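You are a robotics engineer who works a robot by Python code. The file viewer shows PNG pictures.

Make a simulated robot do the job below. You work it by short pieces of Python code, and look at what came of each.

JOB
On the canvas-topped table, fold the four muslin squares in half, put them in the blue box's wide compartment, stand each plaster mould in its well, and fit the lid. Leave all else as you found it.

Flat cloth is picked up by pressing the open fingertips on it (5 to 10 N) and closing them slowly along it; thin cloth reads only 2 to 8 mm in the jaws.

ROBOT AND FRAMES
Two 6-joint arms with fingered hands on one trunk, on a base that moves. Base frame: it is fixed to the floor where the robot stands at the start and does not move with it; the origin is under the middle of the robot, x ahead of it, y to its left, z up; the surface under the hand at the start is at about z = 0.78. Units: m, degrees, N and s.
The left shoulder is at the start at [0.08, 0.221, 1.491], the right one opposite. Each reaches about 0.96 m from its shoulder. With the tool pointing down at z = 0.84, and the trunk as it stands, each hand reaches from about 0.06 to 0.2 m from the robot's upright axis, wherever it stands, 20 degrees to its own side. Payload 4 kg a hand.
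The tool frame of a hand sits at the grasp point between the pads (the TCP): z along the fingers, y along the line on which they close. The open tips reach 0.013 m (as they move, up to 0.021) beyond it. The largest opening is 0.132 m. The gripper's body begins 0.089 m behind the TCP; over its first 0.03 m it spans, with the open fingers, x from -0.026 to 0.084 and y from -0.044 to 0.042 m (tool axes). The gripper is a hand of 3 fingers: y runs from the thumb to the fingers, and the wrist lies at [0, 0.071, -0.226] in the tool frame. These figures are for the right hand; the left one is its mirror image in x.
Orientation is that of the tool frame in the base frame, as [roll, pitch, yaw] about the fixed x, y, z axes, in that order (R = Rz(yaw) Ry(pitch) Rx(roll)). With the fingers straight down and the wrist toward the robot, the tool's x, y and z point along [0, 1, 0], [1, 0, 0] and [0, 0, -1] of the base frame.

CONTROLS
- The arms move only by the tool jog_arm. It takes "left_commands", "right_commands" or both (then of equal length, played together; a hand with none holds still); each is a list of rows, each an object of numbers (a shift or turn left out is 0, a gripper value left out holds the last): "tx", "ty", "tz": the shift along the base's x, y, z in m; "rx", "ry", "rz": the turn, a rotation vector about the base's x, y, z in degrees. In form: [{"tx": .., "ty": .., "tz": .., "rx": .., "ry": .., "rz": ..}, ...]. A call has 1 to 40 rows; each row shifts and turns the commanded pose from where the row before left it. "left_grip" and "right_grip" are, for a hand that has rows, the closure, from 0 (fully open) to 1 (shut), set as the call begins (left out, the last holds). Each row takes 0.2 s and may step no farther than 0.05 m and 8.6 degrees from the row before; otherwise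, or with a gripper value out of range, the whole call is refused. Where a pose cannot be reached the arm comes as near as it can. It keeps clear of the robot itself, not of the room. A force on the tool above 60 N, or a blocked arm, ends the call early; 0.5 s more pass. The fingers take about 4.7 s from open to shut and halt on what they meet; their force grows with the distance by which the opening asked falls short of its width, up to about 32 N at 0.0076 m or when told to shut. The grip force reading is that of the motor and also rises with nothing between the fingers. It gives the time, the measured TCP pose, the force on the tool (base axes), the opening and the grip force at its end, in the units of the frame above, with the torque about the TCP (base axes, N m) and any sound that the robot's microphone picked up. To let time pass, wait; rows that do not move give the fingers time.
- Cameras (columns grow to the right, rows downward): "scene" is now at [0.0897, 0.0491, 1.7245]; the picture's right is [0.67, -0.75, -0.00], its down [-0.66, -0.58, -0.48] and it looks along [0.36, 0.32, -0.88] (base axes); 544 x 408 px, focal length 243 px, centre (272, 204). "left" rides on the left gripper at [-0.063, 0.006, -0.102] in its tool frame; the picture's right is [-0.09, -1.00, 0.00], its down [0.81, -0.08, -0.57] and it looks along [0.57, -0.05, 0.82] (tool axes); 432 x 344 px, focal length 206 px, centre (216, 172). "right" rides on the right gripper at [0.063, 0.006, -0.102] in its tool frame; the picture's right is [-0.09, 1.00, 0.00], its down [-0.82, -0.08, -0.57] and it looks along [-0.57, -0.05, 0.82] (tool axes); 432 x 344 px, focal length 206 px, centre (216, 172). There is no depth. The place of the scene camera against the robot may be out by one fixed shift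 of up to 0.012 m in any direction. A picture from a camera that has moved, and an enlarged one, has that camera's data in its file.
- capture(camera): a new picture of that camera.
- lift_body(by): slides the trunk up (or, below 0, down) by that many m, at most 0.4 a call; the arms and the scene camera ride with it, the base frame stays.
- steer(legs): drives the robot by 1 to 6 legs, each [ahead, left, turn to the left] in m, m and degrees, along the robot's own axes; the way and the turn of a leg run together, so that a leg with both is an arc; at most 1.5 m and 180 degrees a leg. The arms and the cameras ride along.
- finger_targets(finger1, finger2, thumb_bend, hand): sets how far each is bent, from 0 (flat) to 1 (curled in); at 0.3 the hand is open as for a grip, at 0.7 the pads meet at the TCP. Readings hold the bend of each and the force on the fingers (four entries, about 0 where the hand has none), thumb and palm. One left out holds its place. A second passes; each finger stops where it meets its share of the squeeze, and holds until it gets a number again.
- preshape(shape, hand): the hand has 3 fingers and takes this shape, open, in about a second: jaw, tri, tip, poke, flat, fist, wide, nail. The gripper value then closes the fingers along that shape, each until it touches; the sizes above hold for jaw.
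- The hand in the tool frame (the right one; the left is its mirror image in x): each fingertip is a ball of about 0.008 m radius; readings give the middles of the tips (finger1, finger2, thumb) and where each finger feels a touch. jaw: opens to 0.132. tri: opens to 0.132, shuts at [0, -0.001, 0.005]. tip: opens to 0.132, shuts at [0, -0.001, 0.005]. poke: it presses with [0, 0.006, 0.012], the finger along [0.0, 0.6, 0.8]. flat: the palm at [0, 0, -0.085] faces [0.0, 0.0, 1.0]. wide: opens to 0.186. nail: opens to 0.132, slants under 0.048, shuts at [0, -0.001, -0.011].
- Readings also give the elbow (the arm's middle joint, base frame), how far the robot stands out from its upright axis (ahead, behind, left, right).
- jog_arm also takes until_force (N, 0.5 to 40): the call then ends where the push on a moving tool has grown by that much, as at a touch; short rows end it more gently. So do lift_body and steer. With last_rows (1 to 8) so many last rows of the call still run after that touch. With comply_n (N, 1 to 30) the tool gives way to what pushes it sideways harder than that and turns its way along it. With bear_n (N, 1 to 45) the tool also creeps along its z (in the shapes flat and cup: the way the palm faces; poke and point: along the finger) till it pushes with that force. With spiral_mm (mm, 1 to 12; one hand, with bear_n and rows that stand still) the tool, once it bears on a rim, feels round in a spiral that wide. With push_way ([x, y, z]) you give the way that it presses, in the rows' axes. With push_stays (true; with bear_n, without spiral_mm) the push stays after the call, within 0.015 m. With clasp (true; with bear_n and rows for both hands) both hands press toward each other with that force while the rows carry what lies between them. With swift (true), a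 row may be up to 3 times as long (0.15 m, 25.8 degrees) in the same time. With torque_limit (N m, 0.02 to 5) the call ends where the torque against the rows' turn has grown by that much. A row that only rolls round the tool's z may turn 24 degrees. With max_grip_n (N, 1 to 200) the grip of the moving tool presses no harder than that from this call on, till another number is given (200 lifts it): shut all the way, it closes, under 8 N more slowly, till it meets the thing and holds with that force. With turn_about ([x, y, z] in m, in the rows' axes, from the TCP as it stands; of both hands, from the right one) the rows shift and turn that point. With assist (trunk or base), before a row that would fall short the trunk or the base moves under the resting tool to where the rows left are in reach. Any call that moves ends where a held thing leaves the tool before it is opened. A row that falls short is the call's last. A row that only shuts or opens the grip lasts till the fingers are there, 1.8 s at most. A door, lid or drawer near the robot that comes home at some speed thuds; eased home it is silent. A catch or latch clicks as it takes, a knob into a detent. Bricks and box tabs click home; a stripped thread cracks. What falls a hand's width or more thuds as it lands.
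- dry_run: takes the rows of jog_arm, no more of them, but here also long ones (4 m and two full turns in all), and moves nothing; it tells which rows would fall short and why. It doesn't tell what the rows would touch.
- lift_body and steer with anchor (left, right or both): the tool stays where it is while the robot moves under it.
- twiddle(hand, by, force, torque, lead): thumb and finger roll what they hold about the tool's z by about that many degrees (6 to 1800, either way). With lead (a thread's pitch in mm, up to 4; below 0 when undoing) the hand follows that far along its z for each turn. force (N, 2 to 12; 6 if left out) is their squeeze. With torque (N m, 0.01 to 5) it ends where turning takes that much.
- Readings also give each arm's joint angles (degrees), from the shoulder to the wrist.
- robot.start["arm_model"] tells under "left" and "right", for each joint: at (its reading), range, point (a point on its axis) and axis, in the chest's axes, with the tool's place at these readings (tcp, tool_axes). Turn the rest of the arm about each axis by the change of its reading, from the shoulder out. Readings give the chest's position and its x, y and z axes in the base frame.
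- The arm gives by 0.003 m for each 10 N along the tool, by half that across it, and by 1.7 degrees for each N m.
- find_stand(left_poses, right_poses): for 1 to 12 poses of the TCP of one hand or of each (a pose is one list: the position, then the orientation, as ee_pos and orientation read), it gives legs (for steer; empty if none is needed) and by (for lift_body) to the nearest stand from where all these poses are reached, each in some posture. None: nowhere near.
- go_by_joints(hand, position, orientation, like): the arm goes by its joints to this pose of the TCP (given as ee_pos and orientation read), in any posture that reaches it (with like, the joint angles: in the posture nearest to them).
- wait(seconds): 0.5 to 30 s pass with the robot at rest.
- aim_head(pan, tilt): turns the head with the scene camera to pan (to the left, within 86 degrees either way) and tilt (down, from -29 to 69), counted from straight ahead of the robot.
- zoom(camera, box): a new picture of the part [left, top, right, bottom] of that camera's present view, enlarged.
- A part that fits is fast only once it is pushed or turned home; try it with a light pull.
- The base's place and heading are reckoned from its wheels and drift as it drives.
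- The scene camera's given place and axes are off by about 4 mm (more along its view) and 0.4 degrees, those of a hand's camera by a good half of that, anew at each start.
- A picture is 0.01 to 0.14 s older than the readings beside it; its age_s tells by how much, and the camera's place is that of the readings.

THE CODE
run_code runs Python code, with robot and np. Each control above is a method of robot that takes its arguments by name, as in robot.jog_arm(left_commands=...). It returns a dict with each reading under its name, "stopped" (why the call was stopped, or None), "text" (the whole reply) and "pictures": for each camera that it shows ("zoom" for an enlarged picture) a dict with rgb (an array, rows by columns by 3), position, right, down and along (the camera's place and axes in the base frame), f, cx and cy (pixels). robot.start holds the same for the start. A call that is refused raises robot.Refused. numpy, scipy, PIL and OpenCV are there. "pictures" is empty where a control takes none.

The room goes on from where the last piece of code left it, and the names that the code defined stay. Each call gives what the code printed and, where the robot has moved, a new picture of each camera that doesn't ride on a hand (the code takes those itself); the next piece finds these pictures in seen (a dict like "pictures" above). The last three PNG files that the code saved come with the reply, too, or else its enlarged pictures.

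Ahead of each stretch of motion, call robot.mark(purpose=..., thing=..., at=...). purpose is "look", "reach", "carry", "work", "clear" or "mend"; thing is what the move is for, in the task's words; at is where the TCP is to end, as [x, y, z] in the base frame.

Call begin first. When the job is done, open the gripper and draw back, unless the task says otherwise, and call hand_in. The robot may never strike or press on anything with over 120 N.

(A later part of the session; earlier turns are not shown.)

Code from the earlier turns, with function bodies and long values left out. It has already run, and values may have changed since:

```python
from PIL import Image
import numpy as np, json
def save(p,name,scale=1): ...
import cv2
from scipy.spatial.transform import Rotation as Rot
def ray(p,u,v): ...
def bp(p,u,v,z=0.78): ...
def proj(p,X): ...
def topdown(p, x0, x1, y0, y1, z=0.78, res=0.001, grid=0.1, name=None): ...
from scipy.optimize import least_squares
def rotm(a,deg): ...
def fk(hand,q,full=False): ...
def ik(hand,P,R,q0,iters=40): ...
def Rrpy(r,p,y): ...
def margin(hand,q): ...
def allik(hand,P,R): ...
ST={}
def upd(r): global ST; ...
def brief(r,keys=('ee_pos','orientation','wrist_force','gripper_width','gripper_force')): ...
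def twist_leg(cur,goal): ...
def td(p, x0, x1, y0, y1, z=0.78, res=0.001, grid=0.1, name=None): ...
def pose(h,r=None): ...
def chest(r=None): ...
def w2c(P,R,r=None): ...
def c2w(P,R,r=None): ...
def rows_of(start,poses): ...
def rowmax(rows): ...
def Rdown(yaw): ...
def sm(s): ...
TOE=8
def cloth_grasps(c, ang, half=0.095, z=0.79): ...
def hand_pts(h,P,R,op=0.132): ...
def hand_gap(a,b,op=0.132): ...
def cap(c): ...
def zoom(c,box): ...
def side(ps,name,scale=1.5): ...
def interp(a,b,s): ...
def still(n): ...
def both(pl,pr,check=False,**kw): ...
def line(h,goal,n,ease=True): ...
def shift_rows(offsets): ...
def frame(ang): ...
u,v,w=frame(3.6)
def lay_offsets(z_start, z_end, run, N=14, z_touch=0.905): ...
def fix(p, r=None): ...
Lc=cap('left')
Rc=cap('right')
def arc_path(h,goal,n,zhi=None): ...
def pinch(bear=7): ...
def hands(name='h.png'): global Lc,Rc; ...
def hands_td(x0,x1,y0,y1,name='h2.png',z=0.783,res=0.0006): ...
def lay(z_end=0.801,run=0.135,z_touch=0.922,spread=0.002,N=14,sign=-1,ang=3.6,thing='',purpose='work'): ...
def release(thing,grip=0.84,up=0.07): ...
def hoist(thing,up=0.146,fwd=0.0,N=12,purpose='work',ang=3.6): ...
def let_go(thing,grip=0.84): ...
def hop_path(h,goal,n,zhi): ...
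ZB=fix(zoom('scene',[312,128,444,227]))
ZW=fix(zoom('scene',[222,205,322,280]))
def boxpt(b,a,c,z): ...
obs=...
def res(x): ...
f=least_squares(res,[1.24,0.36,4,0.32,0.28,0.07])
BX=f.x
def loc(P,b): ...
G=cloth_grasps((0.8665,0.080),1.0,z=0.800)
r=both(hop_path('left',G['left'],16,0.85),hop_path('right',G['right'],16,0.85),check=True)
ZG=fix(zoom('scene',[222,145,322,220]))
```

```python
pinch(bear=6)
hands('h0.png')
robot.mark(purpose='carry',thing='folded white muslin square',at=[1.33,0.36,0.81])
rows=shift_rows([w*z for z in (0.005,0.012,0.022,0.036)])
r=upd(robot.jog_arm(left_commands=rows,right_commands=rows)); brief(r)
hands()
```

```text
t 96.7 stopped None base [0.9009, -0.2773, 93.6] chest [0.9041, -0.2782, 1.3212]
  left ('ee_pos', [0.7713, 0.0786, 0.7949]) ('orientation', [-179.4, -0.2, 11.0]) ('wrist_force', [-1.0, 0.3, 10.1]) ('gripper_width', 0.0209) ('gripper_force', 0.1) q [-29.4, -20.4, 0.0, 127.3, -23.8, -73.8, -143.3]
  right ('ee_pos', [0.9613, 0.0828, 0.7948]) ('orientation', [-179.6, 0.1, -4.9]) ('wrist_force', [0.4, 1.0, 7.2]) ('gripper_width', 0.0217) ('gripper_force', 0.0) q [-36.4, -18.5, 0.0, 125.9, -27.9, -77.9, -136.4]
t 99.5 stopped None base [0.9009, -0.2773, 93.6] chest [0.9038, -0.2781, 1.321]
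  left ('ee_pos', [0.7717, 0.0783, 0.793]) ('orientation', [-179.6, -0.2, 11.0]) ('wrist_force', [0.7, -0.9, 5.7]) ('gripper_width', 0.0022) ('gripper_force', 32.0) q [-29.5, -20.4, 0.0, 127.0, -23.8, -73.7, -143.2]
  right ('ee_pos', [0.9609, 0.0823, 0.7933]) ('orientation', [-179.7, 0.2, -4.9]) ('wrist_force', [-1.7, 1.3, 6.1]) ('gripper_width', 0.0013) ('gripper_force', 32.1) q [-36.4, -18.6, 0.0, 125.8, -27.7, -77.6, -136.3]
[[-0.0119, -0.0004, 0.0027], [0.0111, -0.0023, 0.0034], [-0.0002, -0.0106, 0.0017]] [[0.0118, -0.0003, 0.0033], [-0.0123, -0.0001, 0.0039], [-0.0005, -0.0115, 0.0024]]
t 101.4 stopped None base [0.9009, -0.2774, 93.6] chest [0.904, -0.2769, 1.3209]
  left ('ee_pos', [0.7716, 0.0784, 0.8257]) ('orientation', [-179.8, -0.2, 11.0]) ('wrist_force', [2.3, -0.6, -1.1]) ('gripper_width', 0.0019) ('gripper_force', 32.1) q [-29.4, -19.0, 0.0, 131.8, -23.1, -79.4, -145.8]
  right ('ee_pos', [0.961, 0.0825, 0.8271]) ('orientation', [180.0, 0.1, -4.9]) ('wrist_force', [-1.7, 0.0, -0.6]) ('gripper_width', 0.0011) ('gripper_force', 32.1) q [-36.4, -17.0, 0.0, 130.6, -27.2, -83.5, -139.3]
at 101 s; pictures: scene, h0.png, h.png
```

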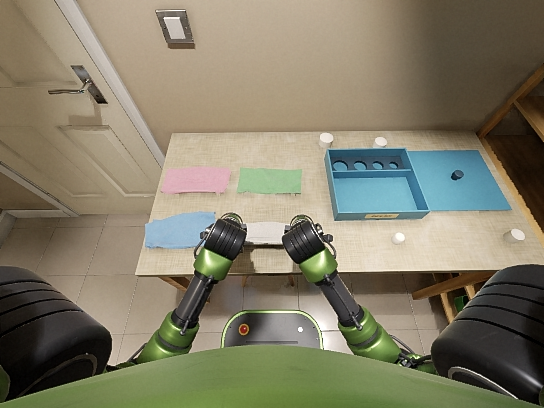

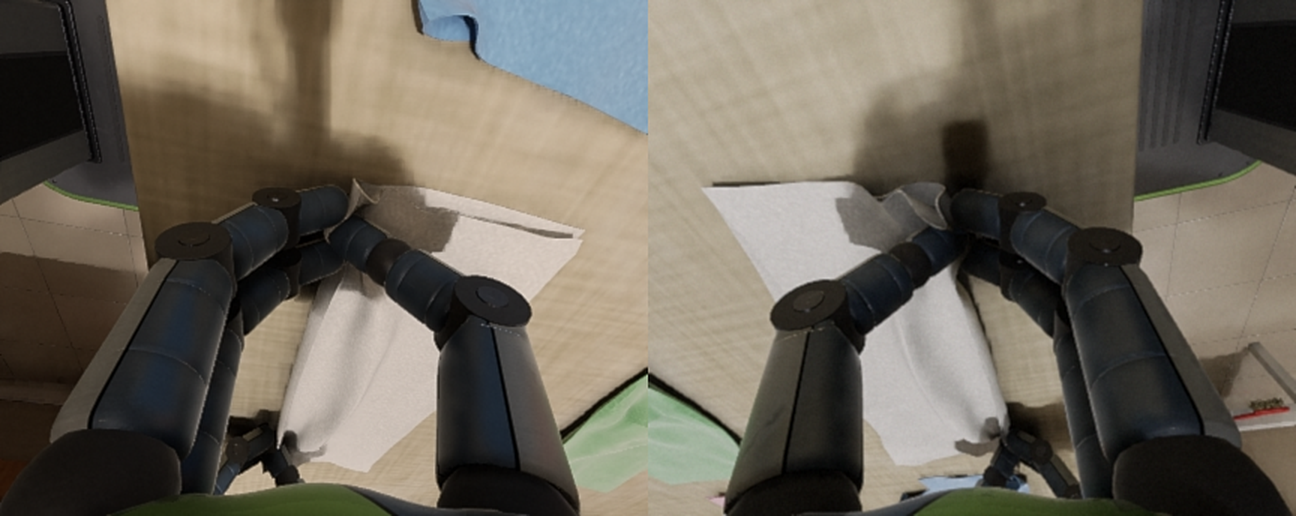

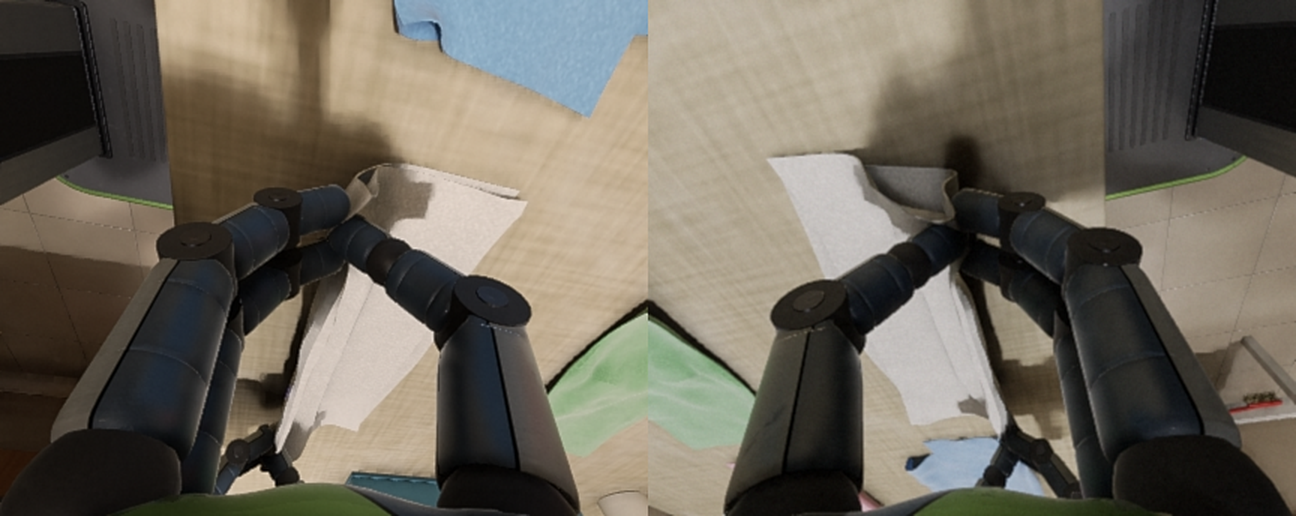

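```python
def box_hold(b,vv,z,tilt=0,half=0.095,du=0.0):
    u,v,w=frame(b[2]); C=boxpt(b,du,vv,z); T=rotm(u,tilt)
    return {'left':(C-half*u,T@Rdown(b[2]+TOE)),'right':(C+half*u,T@Rdown(b[2]-TOE))}
def half_now(): return np.linalg.norm(pose('left')[0]-pose('right')[0])/2
def lift_to(T,n,delay=0.15):
    out={}
    for h in T:
        a=pose(h); ps=[]
        for k in range(1,n+1):
            s=k/n; P,R=interp(a,T[h],sm(np.clip((s-delay)/(1-delay),0,1)))
            P[2]=a[0][2]+(T[h][0][2]-a[0][2])*(0.5*sm(min(1,s/0.85))+0.5*min(1,s/0.85)); ps.append((P,R))
        out[h]=ps
    return out
step=0.355
th=np.radians(ST['robot x, y, heading'][2]); dstep=step*np.array([np.sin(th),-np.cos(th),0])
HALF=half_now()-0.0005
T=box_hold(BX,-0.112,0.99,half=HALF); T={h:(T[h][0]-dstep,T[h][1]) for h in T}; print(T['left'][0],T['right'][0],HALF)
print((rotm(frame(BX[2])[0],15)@Rdown(0))[:,2])
ps=lift_to(T,14,delay=0.0)
r=both(ps['left'],ps['right'],check=True); brief(r)
hands('h0.png')
r=upd(robot.steer(legs=[[0.0,-step,0.0]])); brief(r); print(r['text'][-60:])
hands()
```

```text
[0.799 0.215 0.99 ] [0.986 0.231 0.99 ] 0.09422477236710575
[-0.022  0.258 -0.966]
t 104.7 stopped None base [0.9009, -0.2774, 93.6] chest [0.9041, -0.2751, 1.3209]
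  left ('ee_pos', [0.7988, 0.216, 0.9897]) ('orientation', [179.9, 0.3, 12.8]) ('wrist_force', [1.6, -0.4, -0.9]) ('gripper_width', 0.0019) ('gripper_force', 31.6) q [-24.6, 16.2, 0.0, 125.6, -22.0, -105.8, -159.2]
  right ('ee_pos', [0.9867, 0.2309, 0.9893]) ('orientation', [-179.9, 0.3, -3.3]) ('wrist_force', [-1.5, -0.5, -0.3]) ('gripper_width', 0.0011) ('gripper_force', 32.3) q [-18.0, 14.4, 0.0, 128.3, -16.1, -104.5, -164.4]
t 107.1 stopped None base [1.2598, -0.2566, 93.8] chest [1.2665, -0.2528, 1.3209]
  left ('ee_pos', [1.1583, 0.238, 0.9897]) ('orientation', [179.9, 0.5, 12.9]) ('wrist_force', [2.1, -0.2, -0.9]) ('gripper_width', 0.0019) ('gripper_force', 31.9) q [-24.4, 16.1, 0.0, 125.6, -21.8, -105.7, -159.3]
  right ('ee_pos', [1.3463, 0.2533, 0.989]) ('orientation', [-180.0, 0.2, -3.2]) ('wrist_force', [-1.3, 0.2, -0.3]) ('gripper_width', 0.0011) ('gripper_force', 31.6) q [-18.4, 14.5, 0.0, 128.1, -16.5, -104.6, -164.5]
, 0.0041], [0.004, 0.0025, 1.0]]
head pan, tilt: [0.0, 60.0]
at 108 s; pictures: scene, h0.png, h.png
```

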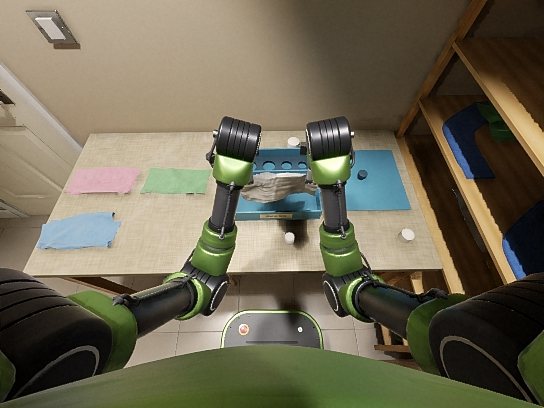

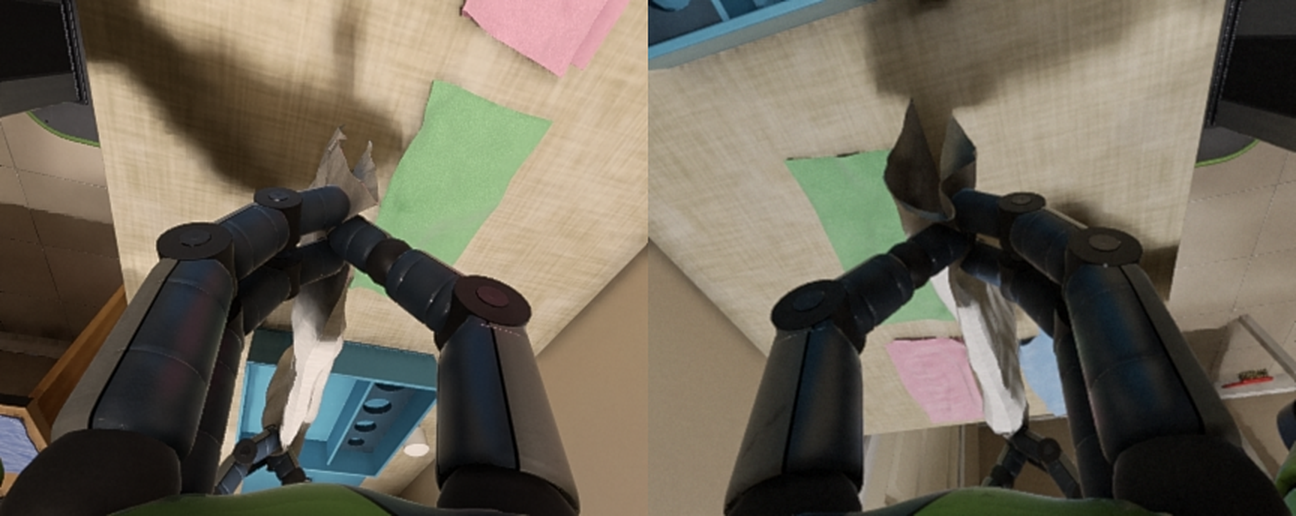

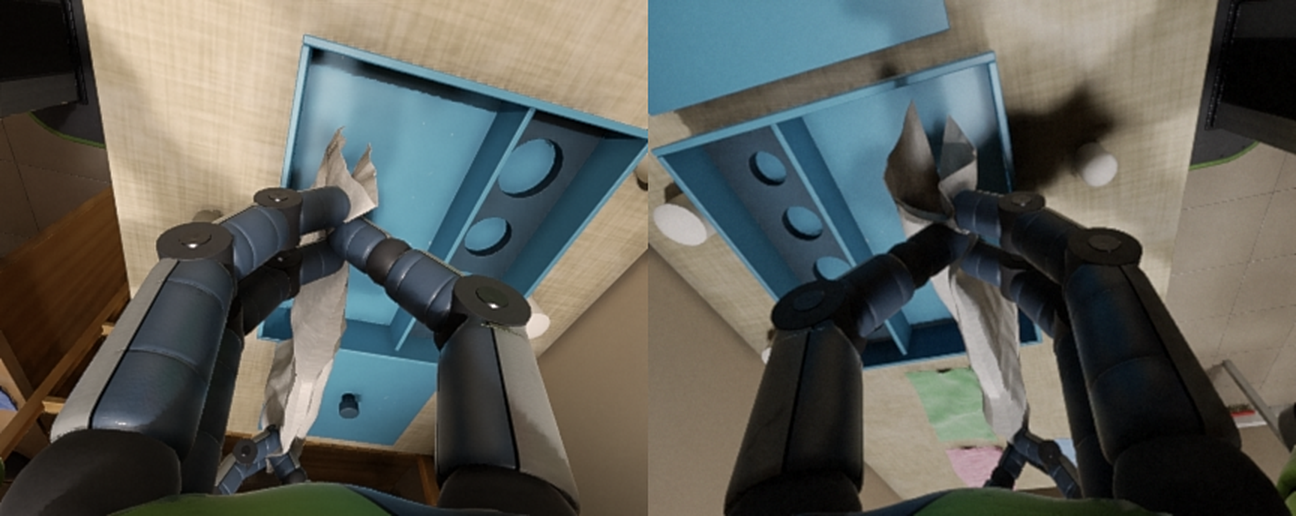

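```python
def box_edges(b):
    L,W,H=b[3]/2,b[4]/2,0.78+b[5]; t=0.005
    E=[]
    for (l,w_) in ((L,W),(L-t,W-t)):
        c=[boxpt(b,sx*l,sy*w_,H) for sx,sy in ((-1,-1),(1,-1),(1,1),(-1,1))]
        E+=[(c[i],c[(i+1)%4]) for i in range(4)]
    E.append((boxpt(b,-L+t,0.039,0.827),boxpt(b,L-t,0.039,0.827)))
    E.append((boxpt(b,-L+t,0.039,0.785),boxpt(b,L-t,0.039,0.785)))
    return E
def overlay(p,E,scale=2,col=(255,0,0)):
    im=np.ascontiguousarray(cv2.resize(np.asarray(p['rgb']).astype(np.uint8),None,fx=scale,fy=scale,interpolation=cv2.INTER_CUBIC))
    for a,b in E:
        for s in np.linspace(0,1,max(2,int(np.linalg.norm(np.array(a)-b)/0.006))):
            X=np.array(a)+(np.array(b)-a)*s
            if (X-p['position'])@p['along']<0.02: continue
            uv=proj(p,X)*scale
            cv2.circle(im,(int(uv[0]),int(uv[1])),1,col,-1)
    return im
side([overlay(Lc,box_edges(BX)),overlay(Rc,box_edges(BX))],'o.png',1)
LB,RB=Lc,Rc
ZC=fix(zoom('scene',[200,125,340,230])); Image.fromarray(overlay(ZC,box_edges(BX))).save('o2.png')
```

```text
at 108 s; pictures: o.png, o2.png
```

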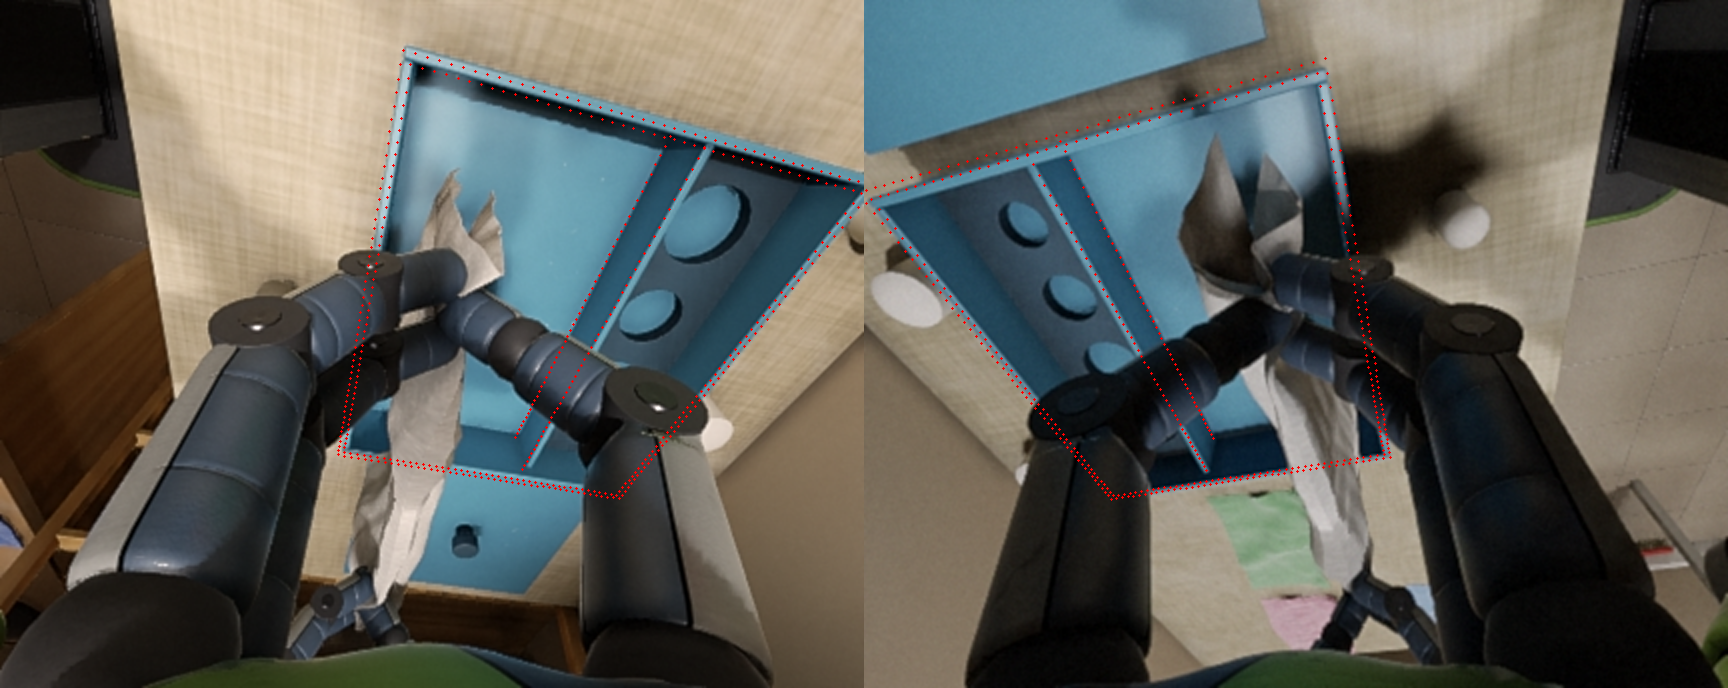

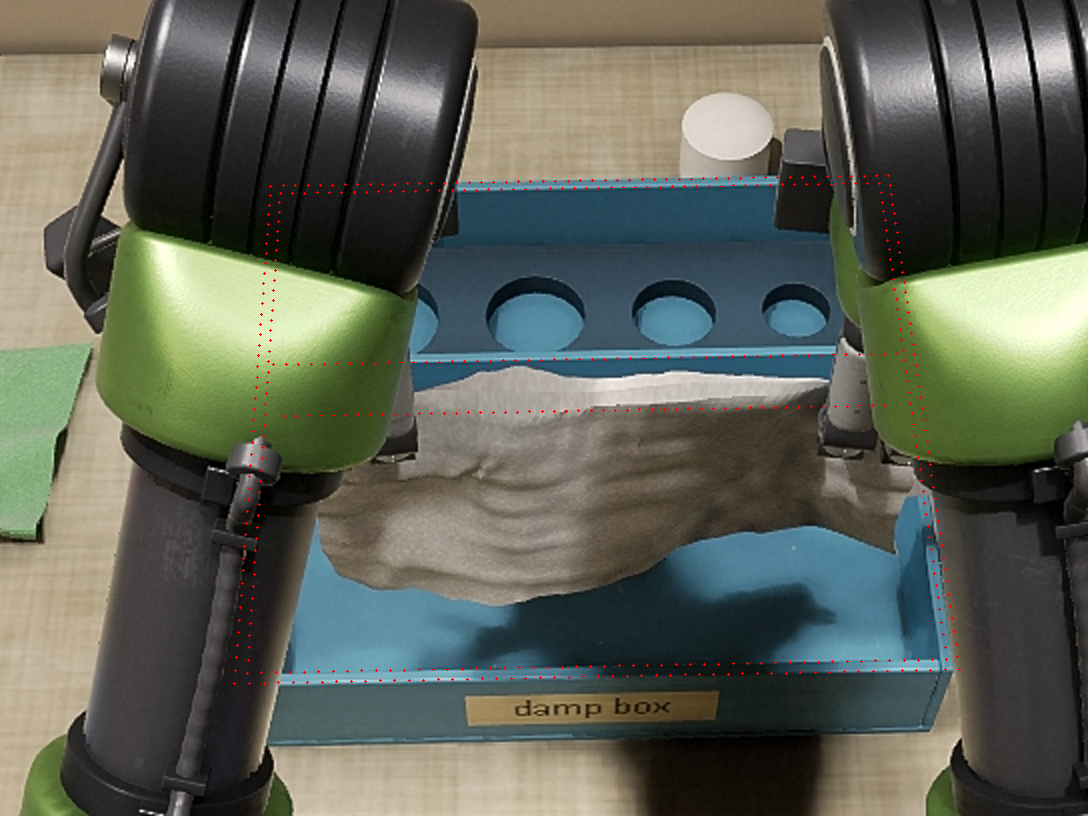

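```python
from scipy.interpolate import PchipInterpolator
BX[0]-=0.004
print(loc(bp(ZC,250,301,0.865),BX),loc(bp(ZC,400,263,0.865),BX))
def lay_in_box(b,thing,z_end=0.812,v_end=0.0,N=18,half=None,v0=-0.112,du=0.0,zt=0.925):
    half=half or HALF
    a={h:pose(h) for h in ('left','right')}
    c=loc((a['left'][0]+a['right'][0])/2,b)
    dz=z_end-0.812
    key=np.array([[c[1],c[2]],[v0,zt+0.015+dz],[v0+0.012,zt-0.008+dz],[-0.068,0.877+dz],[-0.028,0.832+dz],[v_end,z_end]])
    d=np.r_[0,np.cumsum(np.linalg.norm(np.diff(key,axis=0),axis=1))]
    f=PchipInterpolator(d/d[-1],key)
    S0_=box_hold(b,c[1],c[2],0,half,du)
    ps={'left':[],'right':[]}
    for k in range(1,N+1):
        s=0.6*k/N+0.4*sm(k/N); vv,z=f(s)
        T=box_hold(b,vv,z,15*sm(np.clip((s-0.3)/0.7,0,1)),half,du)
        fade=1-sm(min(1,k/5))
        for h in ps:
            dR=Rot.from_matrix(a[h][1]@S0_[h][1].T).as_rotvec()
            ps[h].append((T[h][0]+(a[h][0]-S0_[h][0])*fade,Rot.from_rotvec(dR*fade).as_matrix()@T[h][1]))
    robot.mark(purpose='carry',thing=thing,at=ps['right'][-1][0].tolist())
    r=both(ps['left'],ps['right'],check=True); brief(r); return r
lay_in_box(BX,'folded white muslin square')
hands(); hands_td(1.06,1.42,0.19,0.45,z=0.788)
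```

```text
[-0.037 -0.118  0.865] [ 0.093 -0.083  0.865]
t 111.9 stopped None base [1.26, -0.2566, 93.8] chest [1.2615, -0.2532, 1.3209]
  left ('ee_pos', [1.1369, 0.3479, 0.8119]) ('orientation', [-165.2, -2.1, 12.3]) ('wrist_force', [2.2, -0.6, -0.9]) ('gripper_width', 0.0017) ('gripper_force', 32.2) q [-20.0, 8.0, 0.0, 98.1, -26.4, -57.3, -145.9]
  right ('ee_pos', [1.3248, 0.3644, 0.8122]) ('orientation', [-165.2, 1.8, -2.9]) ('wrist_force', [-0.9, 0.5, -0.2]) ('gripper_width', 0.0012) ('gripper_force', 32.4) q [-17.3, 7.6, 0.0, 98.6, -22.4, -55.5, -151.3]
at 112 s; pictures: scene, h.png, h2.png
```

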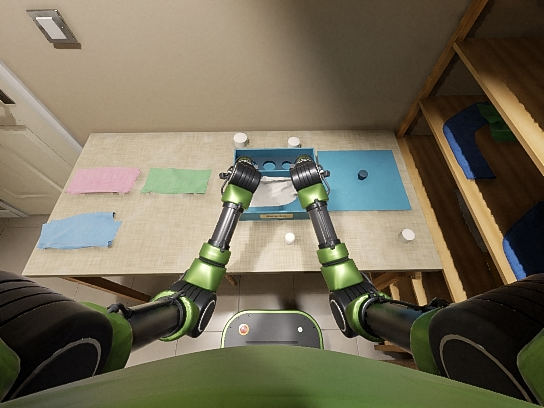

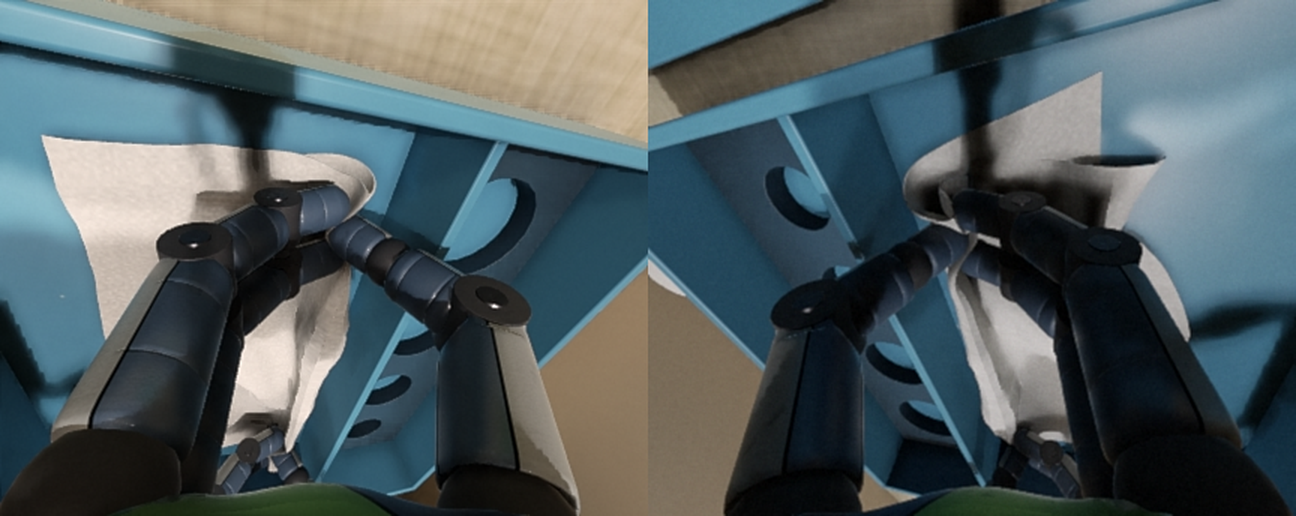

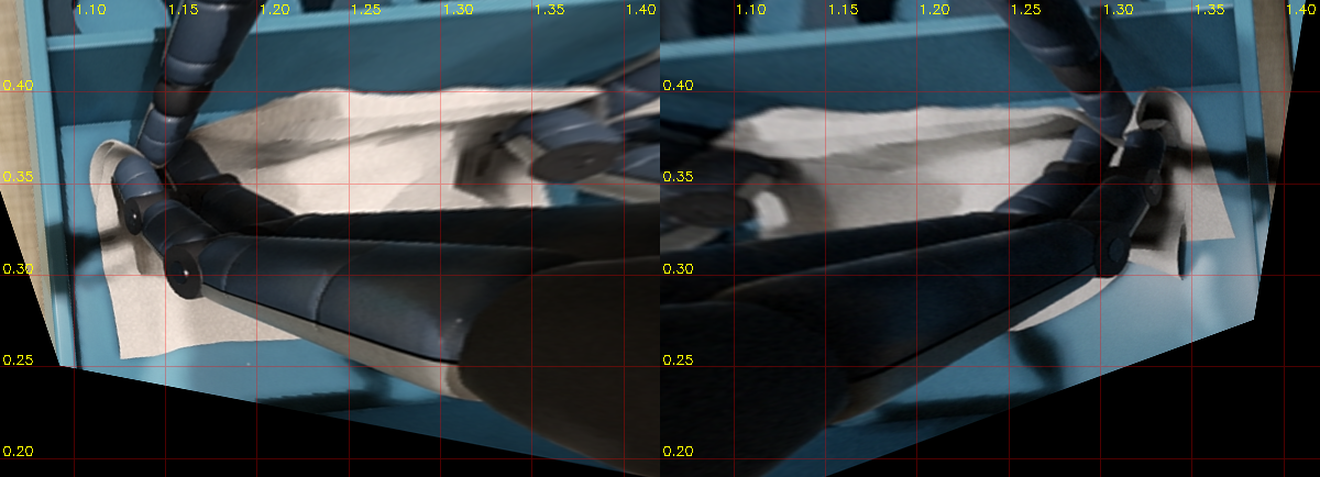

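```python
ZC=fix(zoom('scene',[220,145,330,228])); save(ZC,'z.png',2)
a=zoom('right',[130,30,380,230]); b=zoom('left',[10,60,290,284]); side([b,a],'h.png',1.5)
```

```text
at 112 s; pictures: z.png, h.png
```

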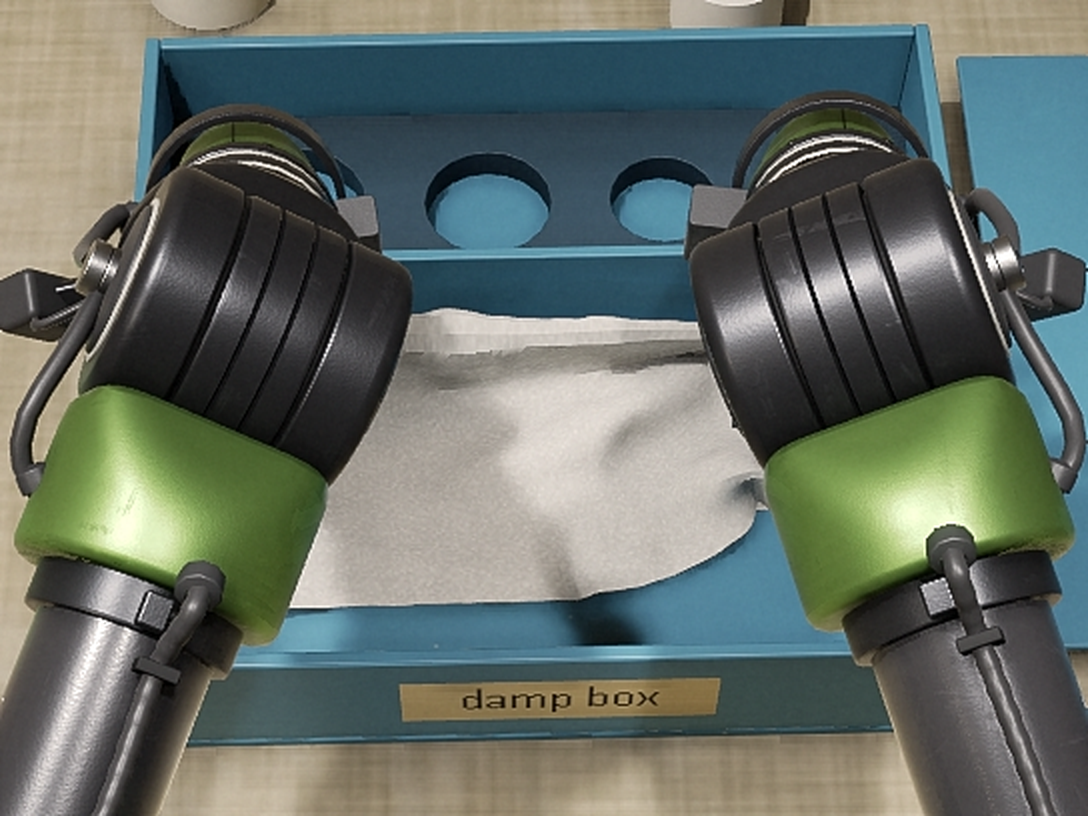

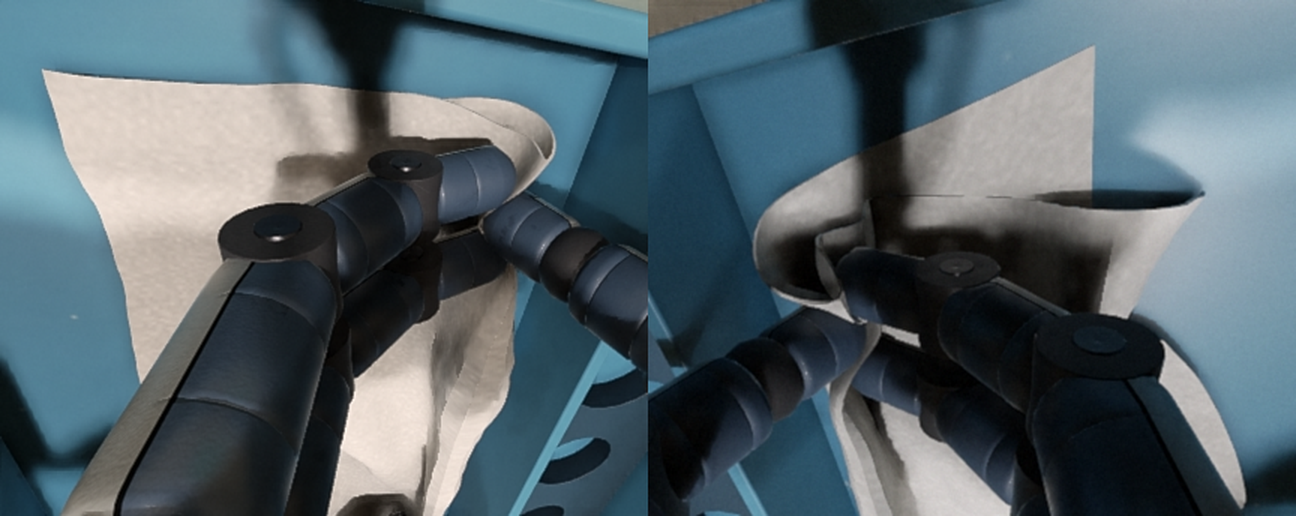

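```python
def box_path(b,key,N,tilts,half=None,du=0.0,ease=0.4):
    half=half or HALF
    a={h:pose(h) for h in ('left','right')}
    c=loc((a['left'][0]+a['right'][0])/2,b)
    key=np.array([[c[1],c[2]]]+key)
    d=np.r_[0,np.cumsum(np.linalg.norm(np.diff(key,axis=0),axis=1))]
    f=PchipInterpolator(d/d[-1],key)
    S0_=box_hold(b,c[1],c[2],tilts[0],half,du)
    ps={'left':[],'right':[]}
    for k in range(1,N+1):
        s=(1-ease)*k/N+ease*sm(k/N); vv,z=f(s)
        T=box_hold(b,vv,z,tilts[0]+(tilts[1]-tilts[0])*sm(s),half,du)
        fade=1-sm(min(1,k/5))
        for h in ps:
            dR=Rot.from_matrix(a[h][1]@S0_[h][1].T).as_rotvec()
            ps[h].append((T[h][0]+(a[h][0]-S0_[h][0])*fade,Rot.from_rotvec(dR*fade).as_matrix()@T[h][1]))
    return ps
ps=box_path(BX,[[-0.012,0.87],[0.0,0.94],[0.03,0.975],[0.062,0.98]],13,(15,0))
robot.mark(purpose='mend',thing='folded white muslin square',at=ps['right'][-1][0].tolist())
r=both(ps['left'],ps['right'],check=True); brief(r)
hands()
ZC=fix(zoom('scene',[210,110,340,208])); save(ZC,'z.png',1.5)
```

```text
t 115.2 stopped None base [1.26, -0.2566, 93.8] chest [1.2614, -0.2518, 1.3209]
  left ('ee_pos', [1.1342, 0.4112, 0.9799]) ('orientation', [-179.9, 0.1, 13.0]) ('wrist_force', [2.0, -0.6, -0.5]) ('gripper_width', 0.0016) ('gripper_force', 31.9) q [-15.9, 34.5, 0.0, 92.2, -16.1, -89.3, -160.0]
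  right ('ee_pos', [1.3215, 0.4266, 0.98]) ('orientation', [-179.9, 0.1, -3.1]) ('wrist_force', [-1.1, -0.1, -0.3]) ('gripper_width', 0.0011) ('gripper_force', 31.8) q [-13.5, 34.1, 0.0, 92.9, -12.8, -88.5, -163.9]
at 116 s; pictures: scene, h.png, z.png
```

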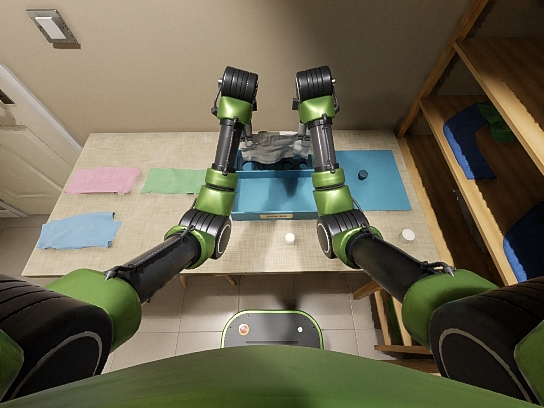

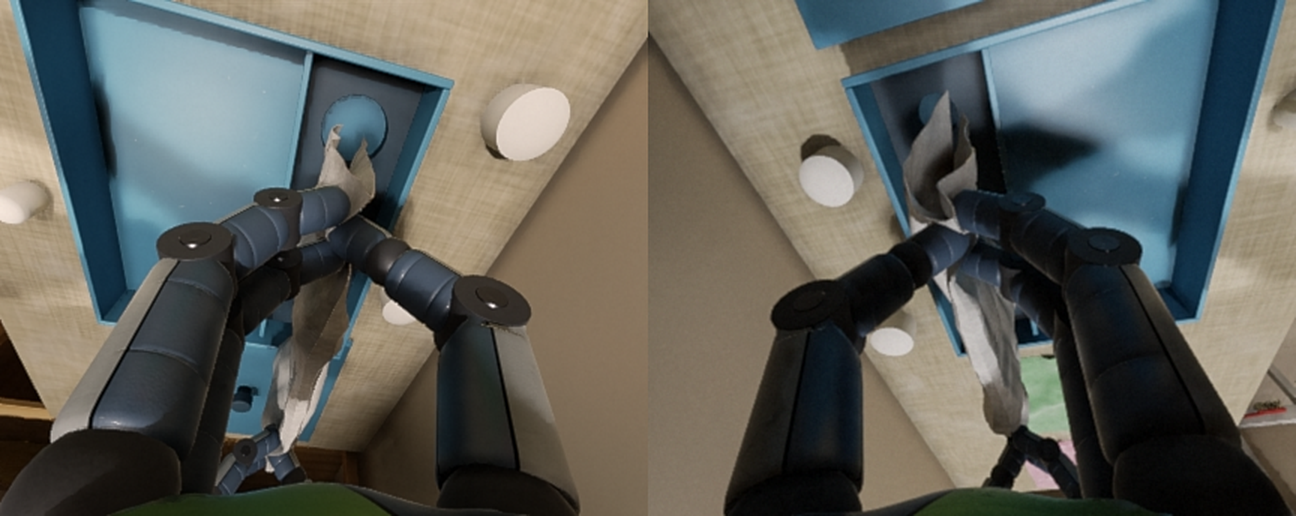

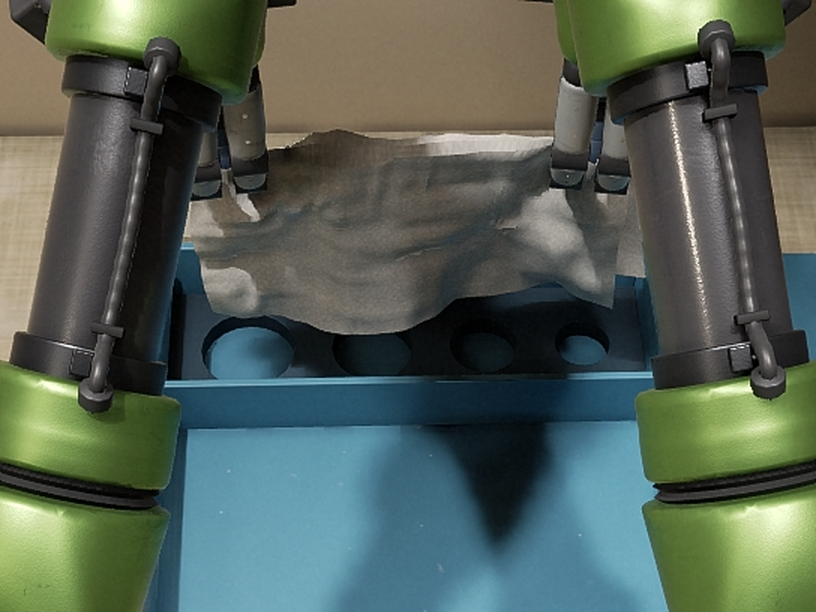

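```python
def lay_box(thing,dz=0.0,v_end=-0.082,purpose='carry',du=0.0):
    ps=box_path(BX,[[0.056,0.942],[0.028,0.912],[-0.02,0.872+dz*0.5],[-0.06,0.828+dz],[v_end,0.807+dz]],18,(0,0),du=du)
    robot.mark(purpose=purpose,thing=thing,at=ps['right'][-1][0].tolist())
    r=both(ps['left'],ps['right'],check=True); brief(r); return r
lay_box('folded white muslin square',purpose='mend')
hands(); hands_td(1.06,1.42,0.19,0.45,z=0.788)
ZC=fix(zoom('scene',[220,145,330,228])); save(ZC,'z.png',1.5)
```

```text
t 120.1 stopped None base [1.26, -0.2566, 93.8] chest [1.2616, -0.2537, 1.3209]
  left ('ee_pos', [1.1464, 0.2657, 0.8075]) ('orientation', [180.0, -0.4, 12.9]) ('wrist_force', [2.0, -1.0, 0.1]) ('gripper_width', 0.0016) ('gripper_force', 31.9) q [-21.6, 5.0, 0.0, 105.3, -19.7, -75.2, -150.0]
  right ('ee_pos', [1.3342, 0.2822, 0.8074]) ('orientation', [-179.8, 0.1, -3.1]) ('wrist_force', [-1.5, 0.1, -0.3]) ('gripper_width', 0.0011) ('gripper_force', 32.3) q [-17.8, 4.2, 0.0, 106.3, -16.2, -73.5, -155.9]
at 120 s; pictures: scene, h.png, h2.png, z.png
```

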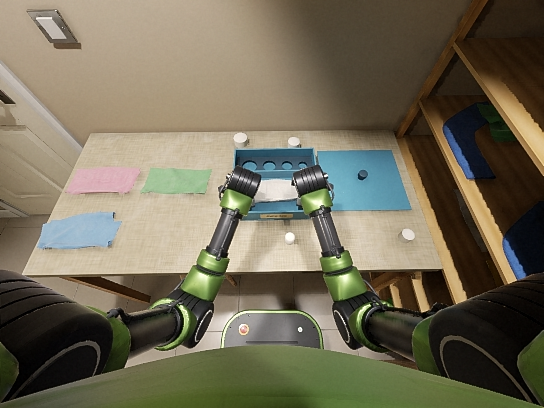

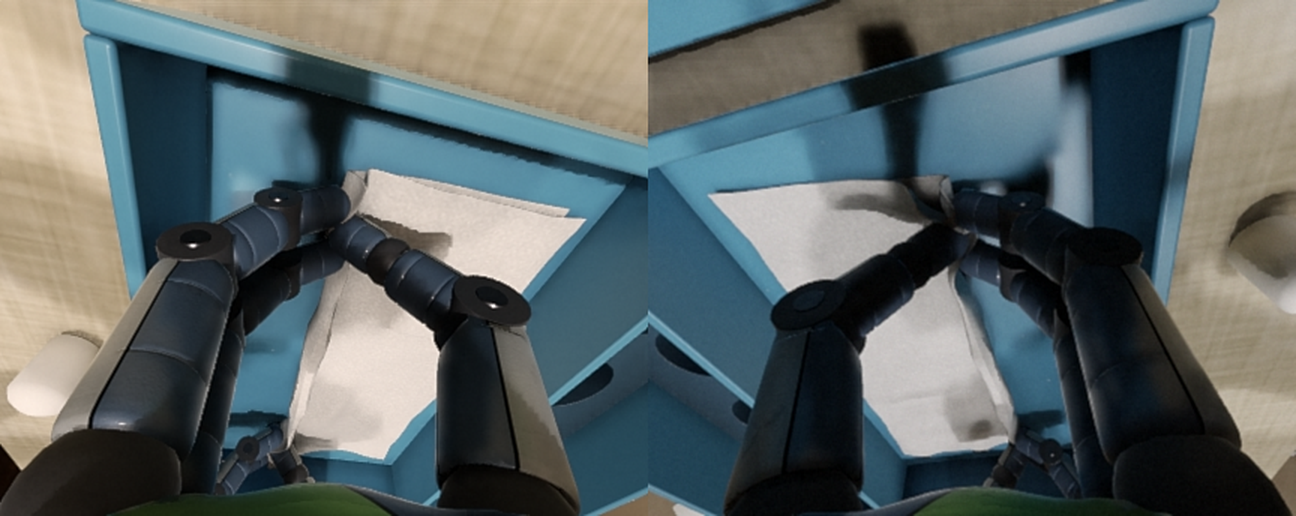

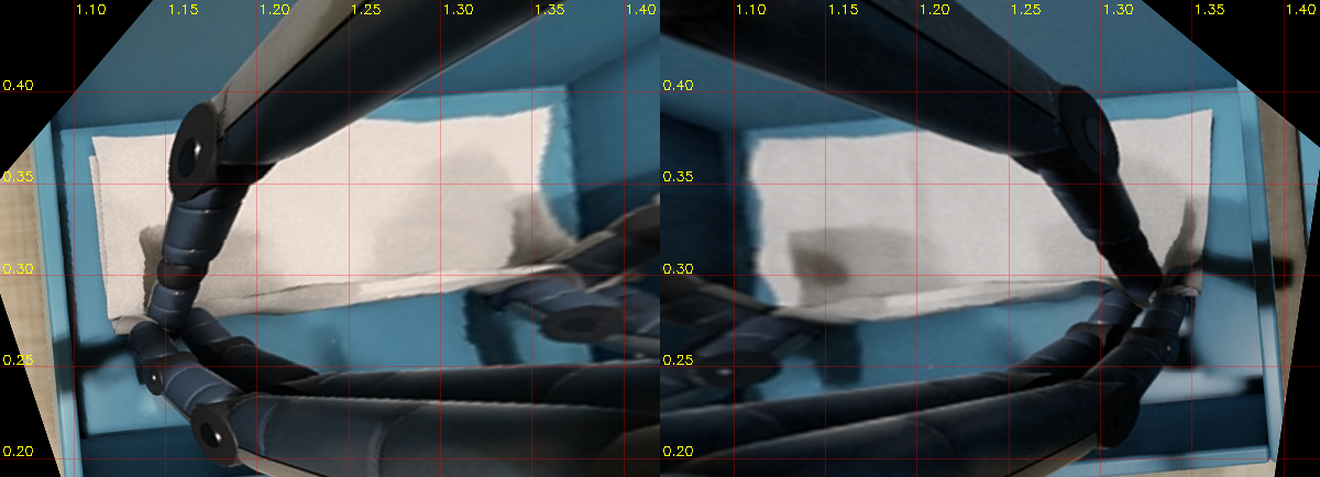

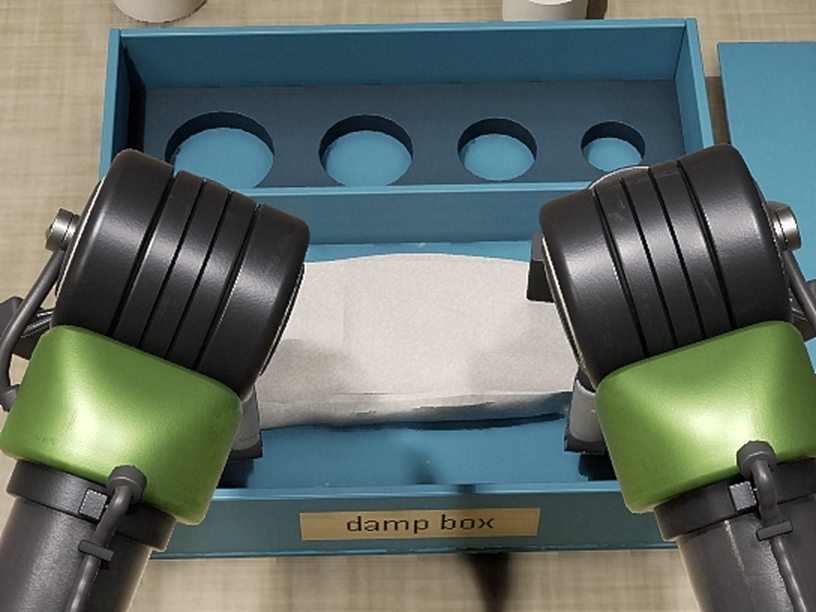

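```python
def release_box(thing,T,n=9):
    u,v,w=frame(BX[2])
    robot.mark(purpose='clear',thing=thing,at=T['right'][0].tolist())
    rows=shift_rows([v*0.001,v*0.003,v*0.005+w*0.001,v*0.006+w*0.003])
    r=upd(robot.jog_arm(left_commands=rows,right_commands=rows,left_grip=0.84,right_grip=0.84)); brief(r)
    ps=lift_to(T,n,delay=0.45)
    r=both(ps['left'],ps['right'],check=True); brief(r); return r
def stepvec(step):
    th=np.radians(ST['robot x, y, heading'][2]); return step*np.array([np.sin(th),-np.cos(th),0])
def fold_grasps(pl,pr,z,ang=3.4):
    return {'left':(np.array([pl[0],pl[1],z]),Rdown(ang+TOE)),'right':(np.array([pr[0],pr[1],z]),Rdown(ang-TOE))}
def shifted(T,d): return {h:(T[h][0]+d,T[h][1]) for h in T}
G=fold_grasps((0.76,0.304),(0.95,0.311),0.875)
step=-0.37
release_box('folded white muslin square',shifted(G,-stepvec(step)))
hands(); hands_td(1.06,1.42,0.19,0.45,z=0.788)
robot.mark(purpose='reach',thing='folded green muslin square',at=[0.95,0.311,0.795])
r=upd(robot.steer(legs=[[0.0,-step,0.0]])); brief(r)
hands(); hands_td(0.68,1.04,0.25,0.51,'h3.png')
```

```text
t 121.3 stopped None base [1.26, -0.2566, 93.8] chest [1.2615, -0.2533, 1.3209]
  left ('ee_pos', [1.146, 0.272, 0.8094]) ('orientation', [179.9, -0.4, 13.0]) ('wrist_force', [0.9, -0.4, -0.3]) ('gripper_width', 0.0211) ('gripper_force', 0.1) q [-21.3, 6.0, 0.0, 104.5, -19.5, -75.3, -150.3]
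  right ('ee_pos', [1.3339, 0.2887, 0.8101]) ('orientation', [-179.9, 0.1, -3.1]) ('wrist_force', [-0.9, -0.6, -0.9]) ('gripper_width', 0.0214) ('gripper_force', 0.0) q [-17.5, 5.2, 0.0, 105.6, -16.0, -73.7, -156.3]
t 123.8 stopped None base [1.26, -0.2566, 93.8] chest [1.2614, -0.2528, 1.3209]
  left ('ee_pos', [1.1287, 0.3287, 0.876]) ('orientation', [179.9, 0.1, 11.4]) ('wrist_force', [1.3, -0.6, -1.0]) ('gripper_width', 0.021) ('gripper_force', 0.1) q [-17.1, 16.4, 0.0, 102.4, -15.9, -81.8, -158.2]
  right ('ee_pos', [1.319, 0.3356, 0.8751]) ('orientation', [179.9, 0.0, -4.7]) ('wrist_force', [0.3, -0.1, -0.3]) ('gripper_width', 0.021) ('gripper_force', 0.1) q [-17.4, 15.6, 0.0, 103.3, -16.4, -82.1, -157.5]
t 126.3 stopped None base [0.8913, -0.277, 93.7] chest [0.8944, -0.2745, 1.3209]
  left ('ee_pos', [0.7599, 0.3065, 0.876]) ('orientation', [179.9, 0.2, 11.5]) ('wrist_force', [1.1, -0.4, -0.7]) ('gripper_width', 0.021) ('gripper_force', 0.0) q [-17.2, 16.3, 0.0, 102.4, -15.9, -81.8, -158.2]
  right ('ee_pos', [0.9501, 0.314, 0.8748]) ('orientation', [179.9, 0.1, -4.5]) ('wrist_force', [-0.9, 0.5, -0.4]) ('gripper_width', 0.021) ('gripper_force', 0.0) q [-17.3, 15.6, 0.0, 103.3, -16.4, -82.1, -157.5]
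at 126 s; pictures: scene, h2.png, h.png, h3.png
```

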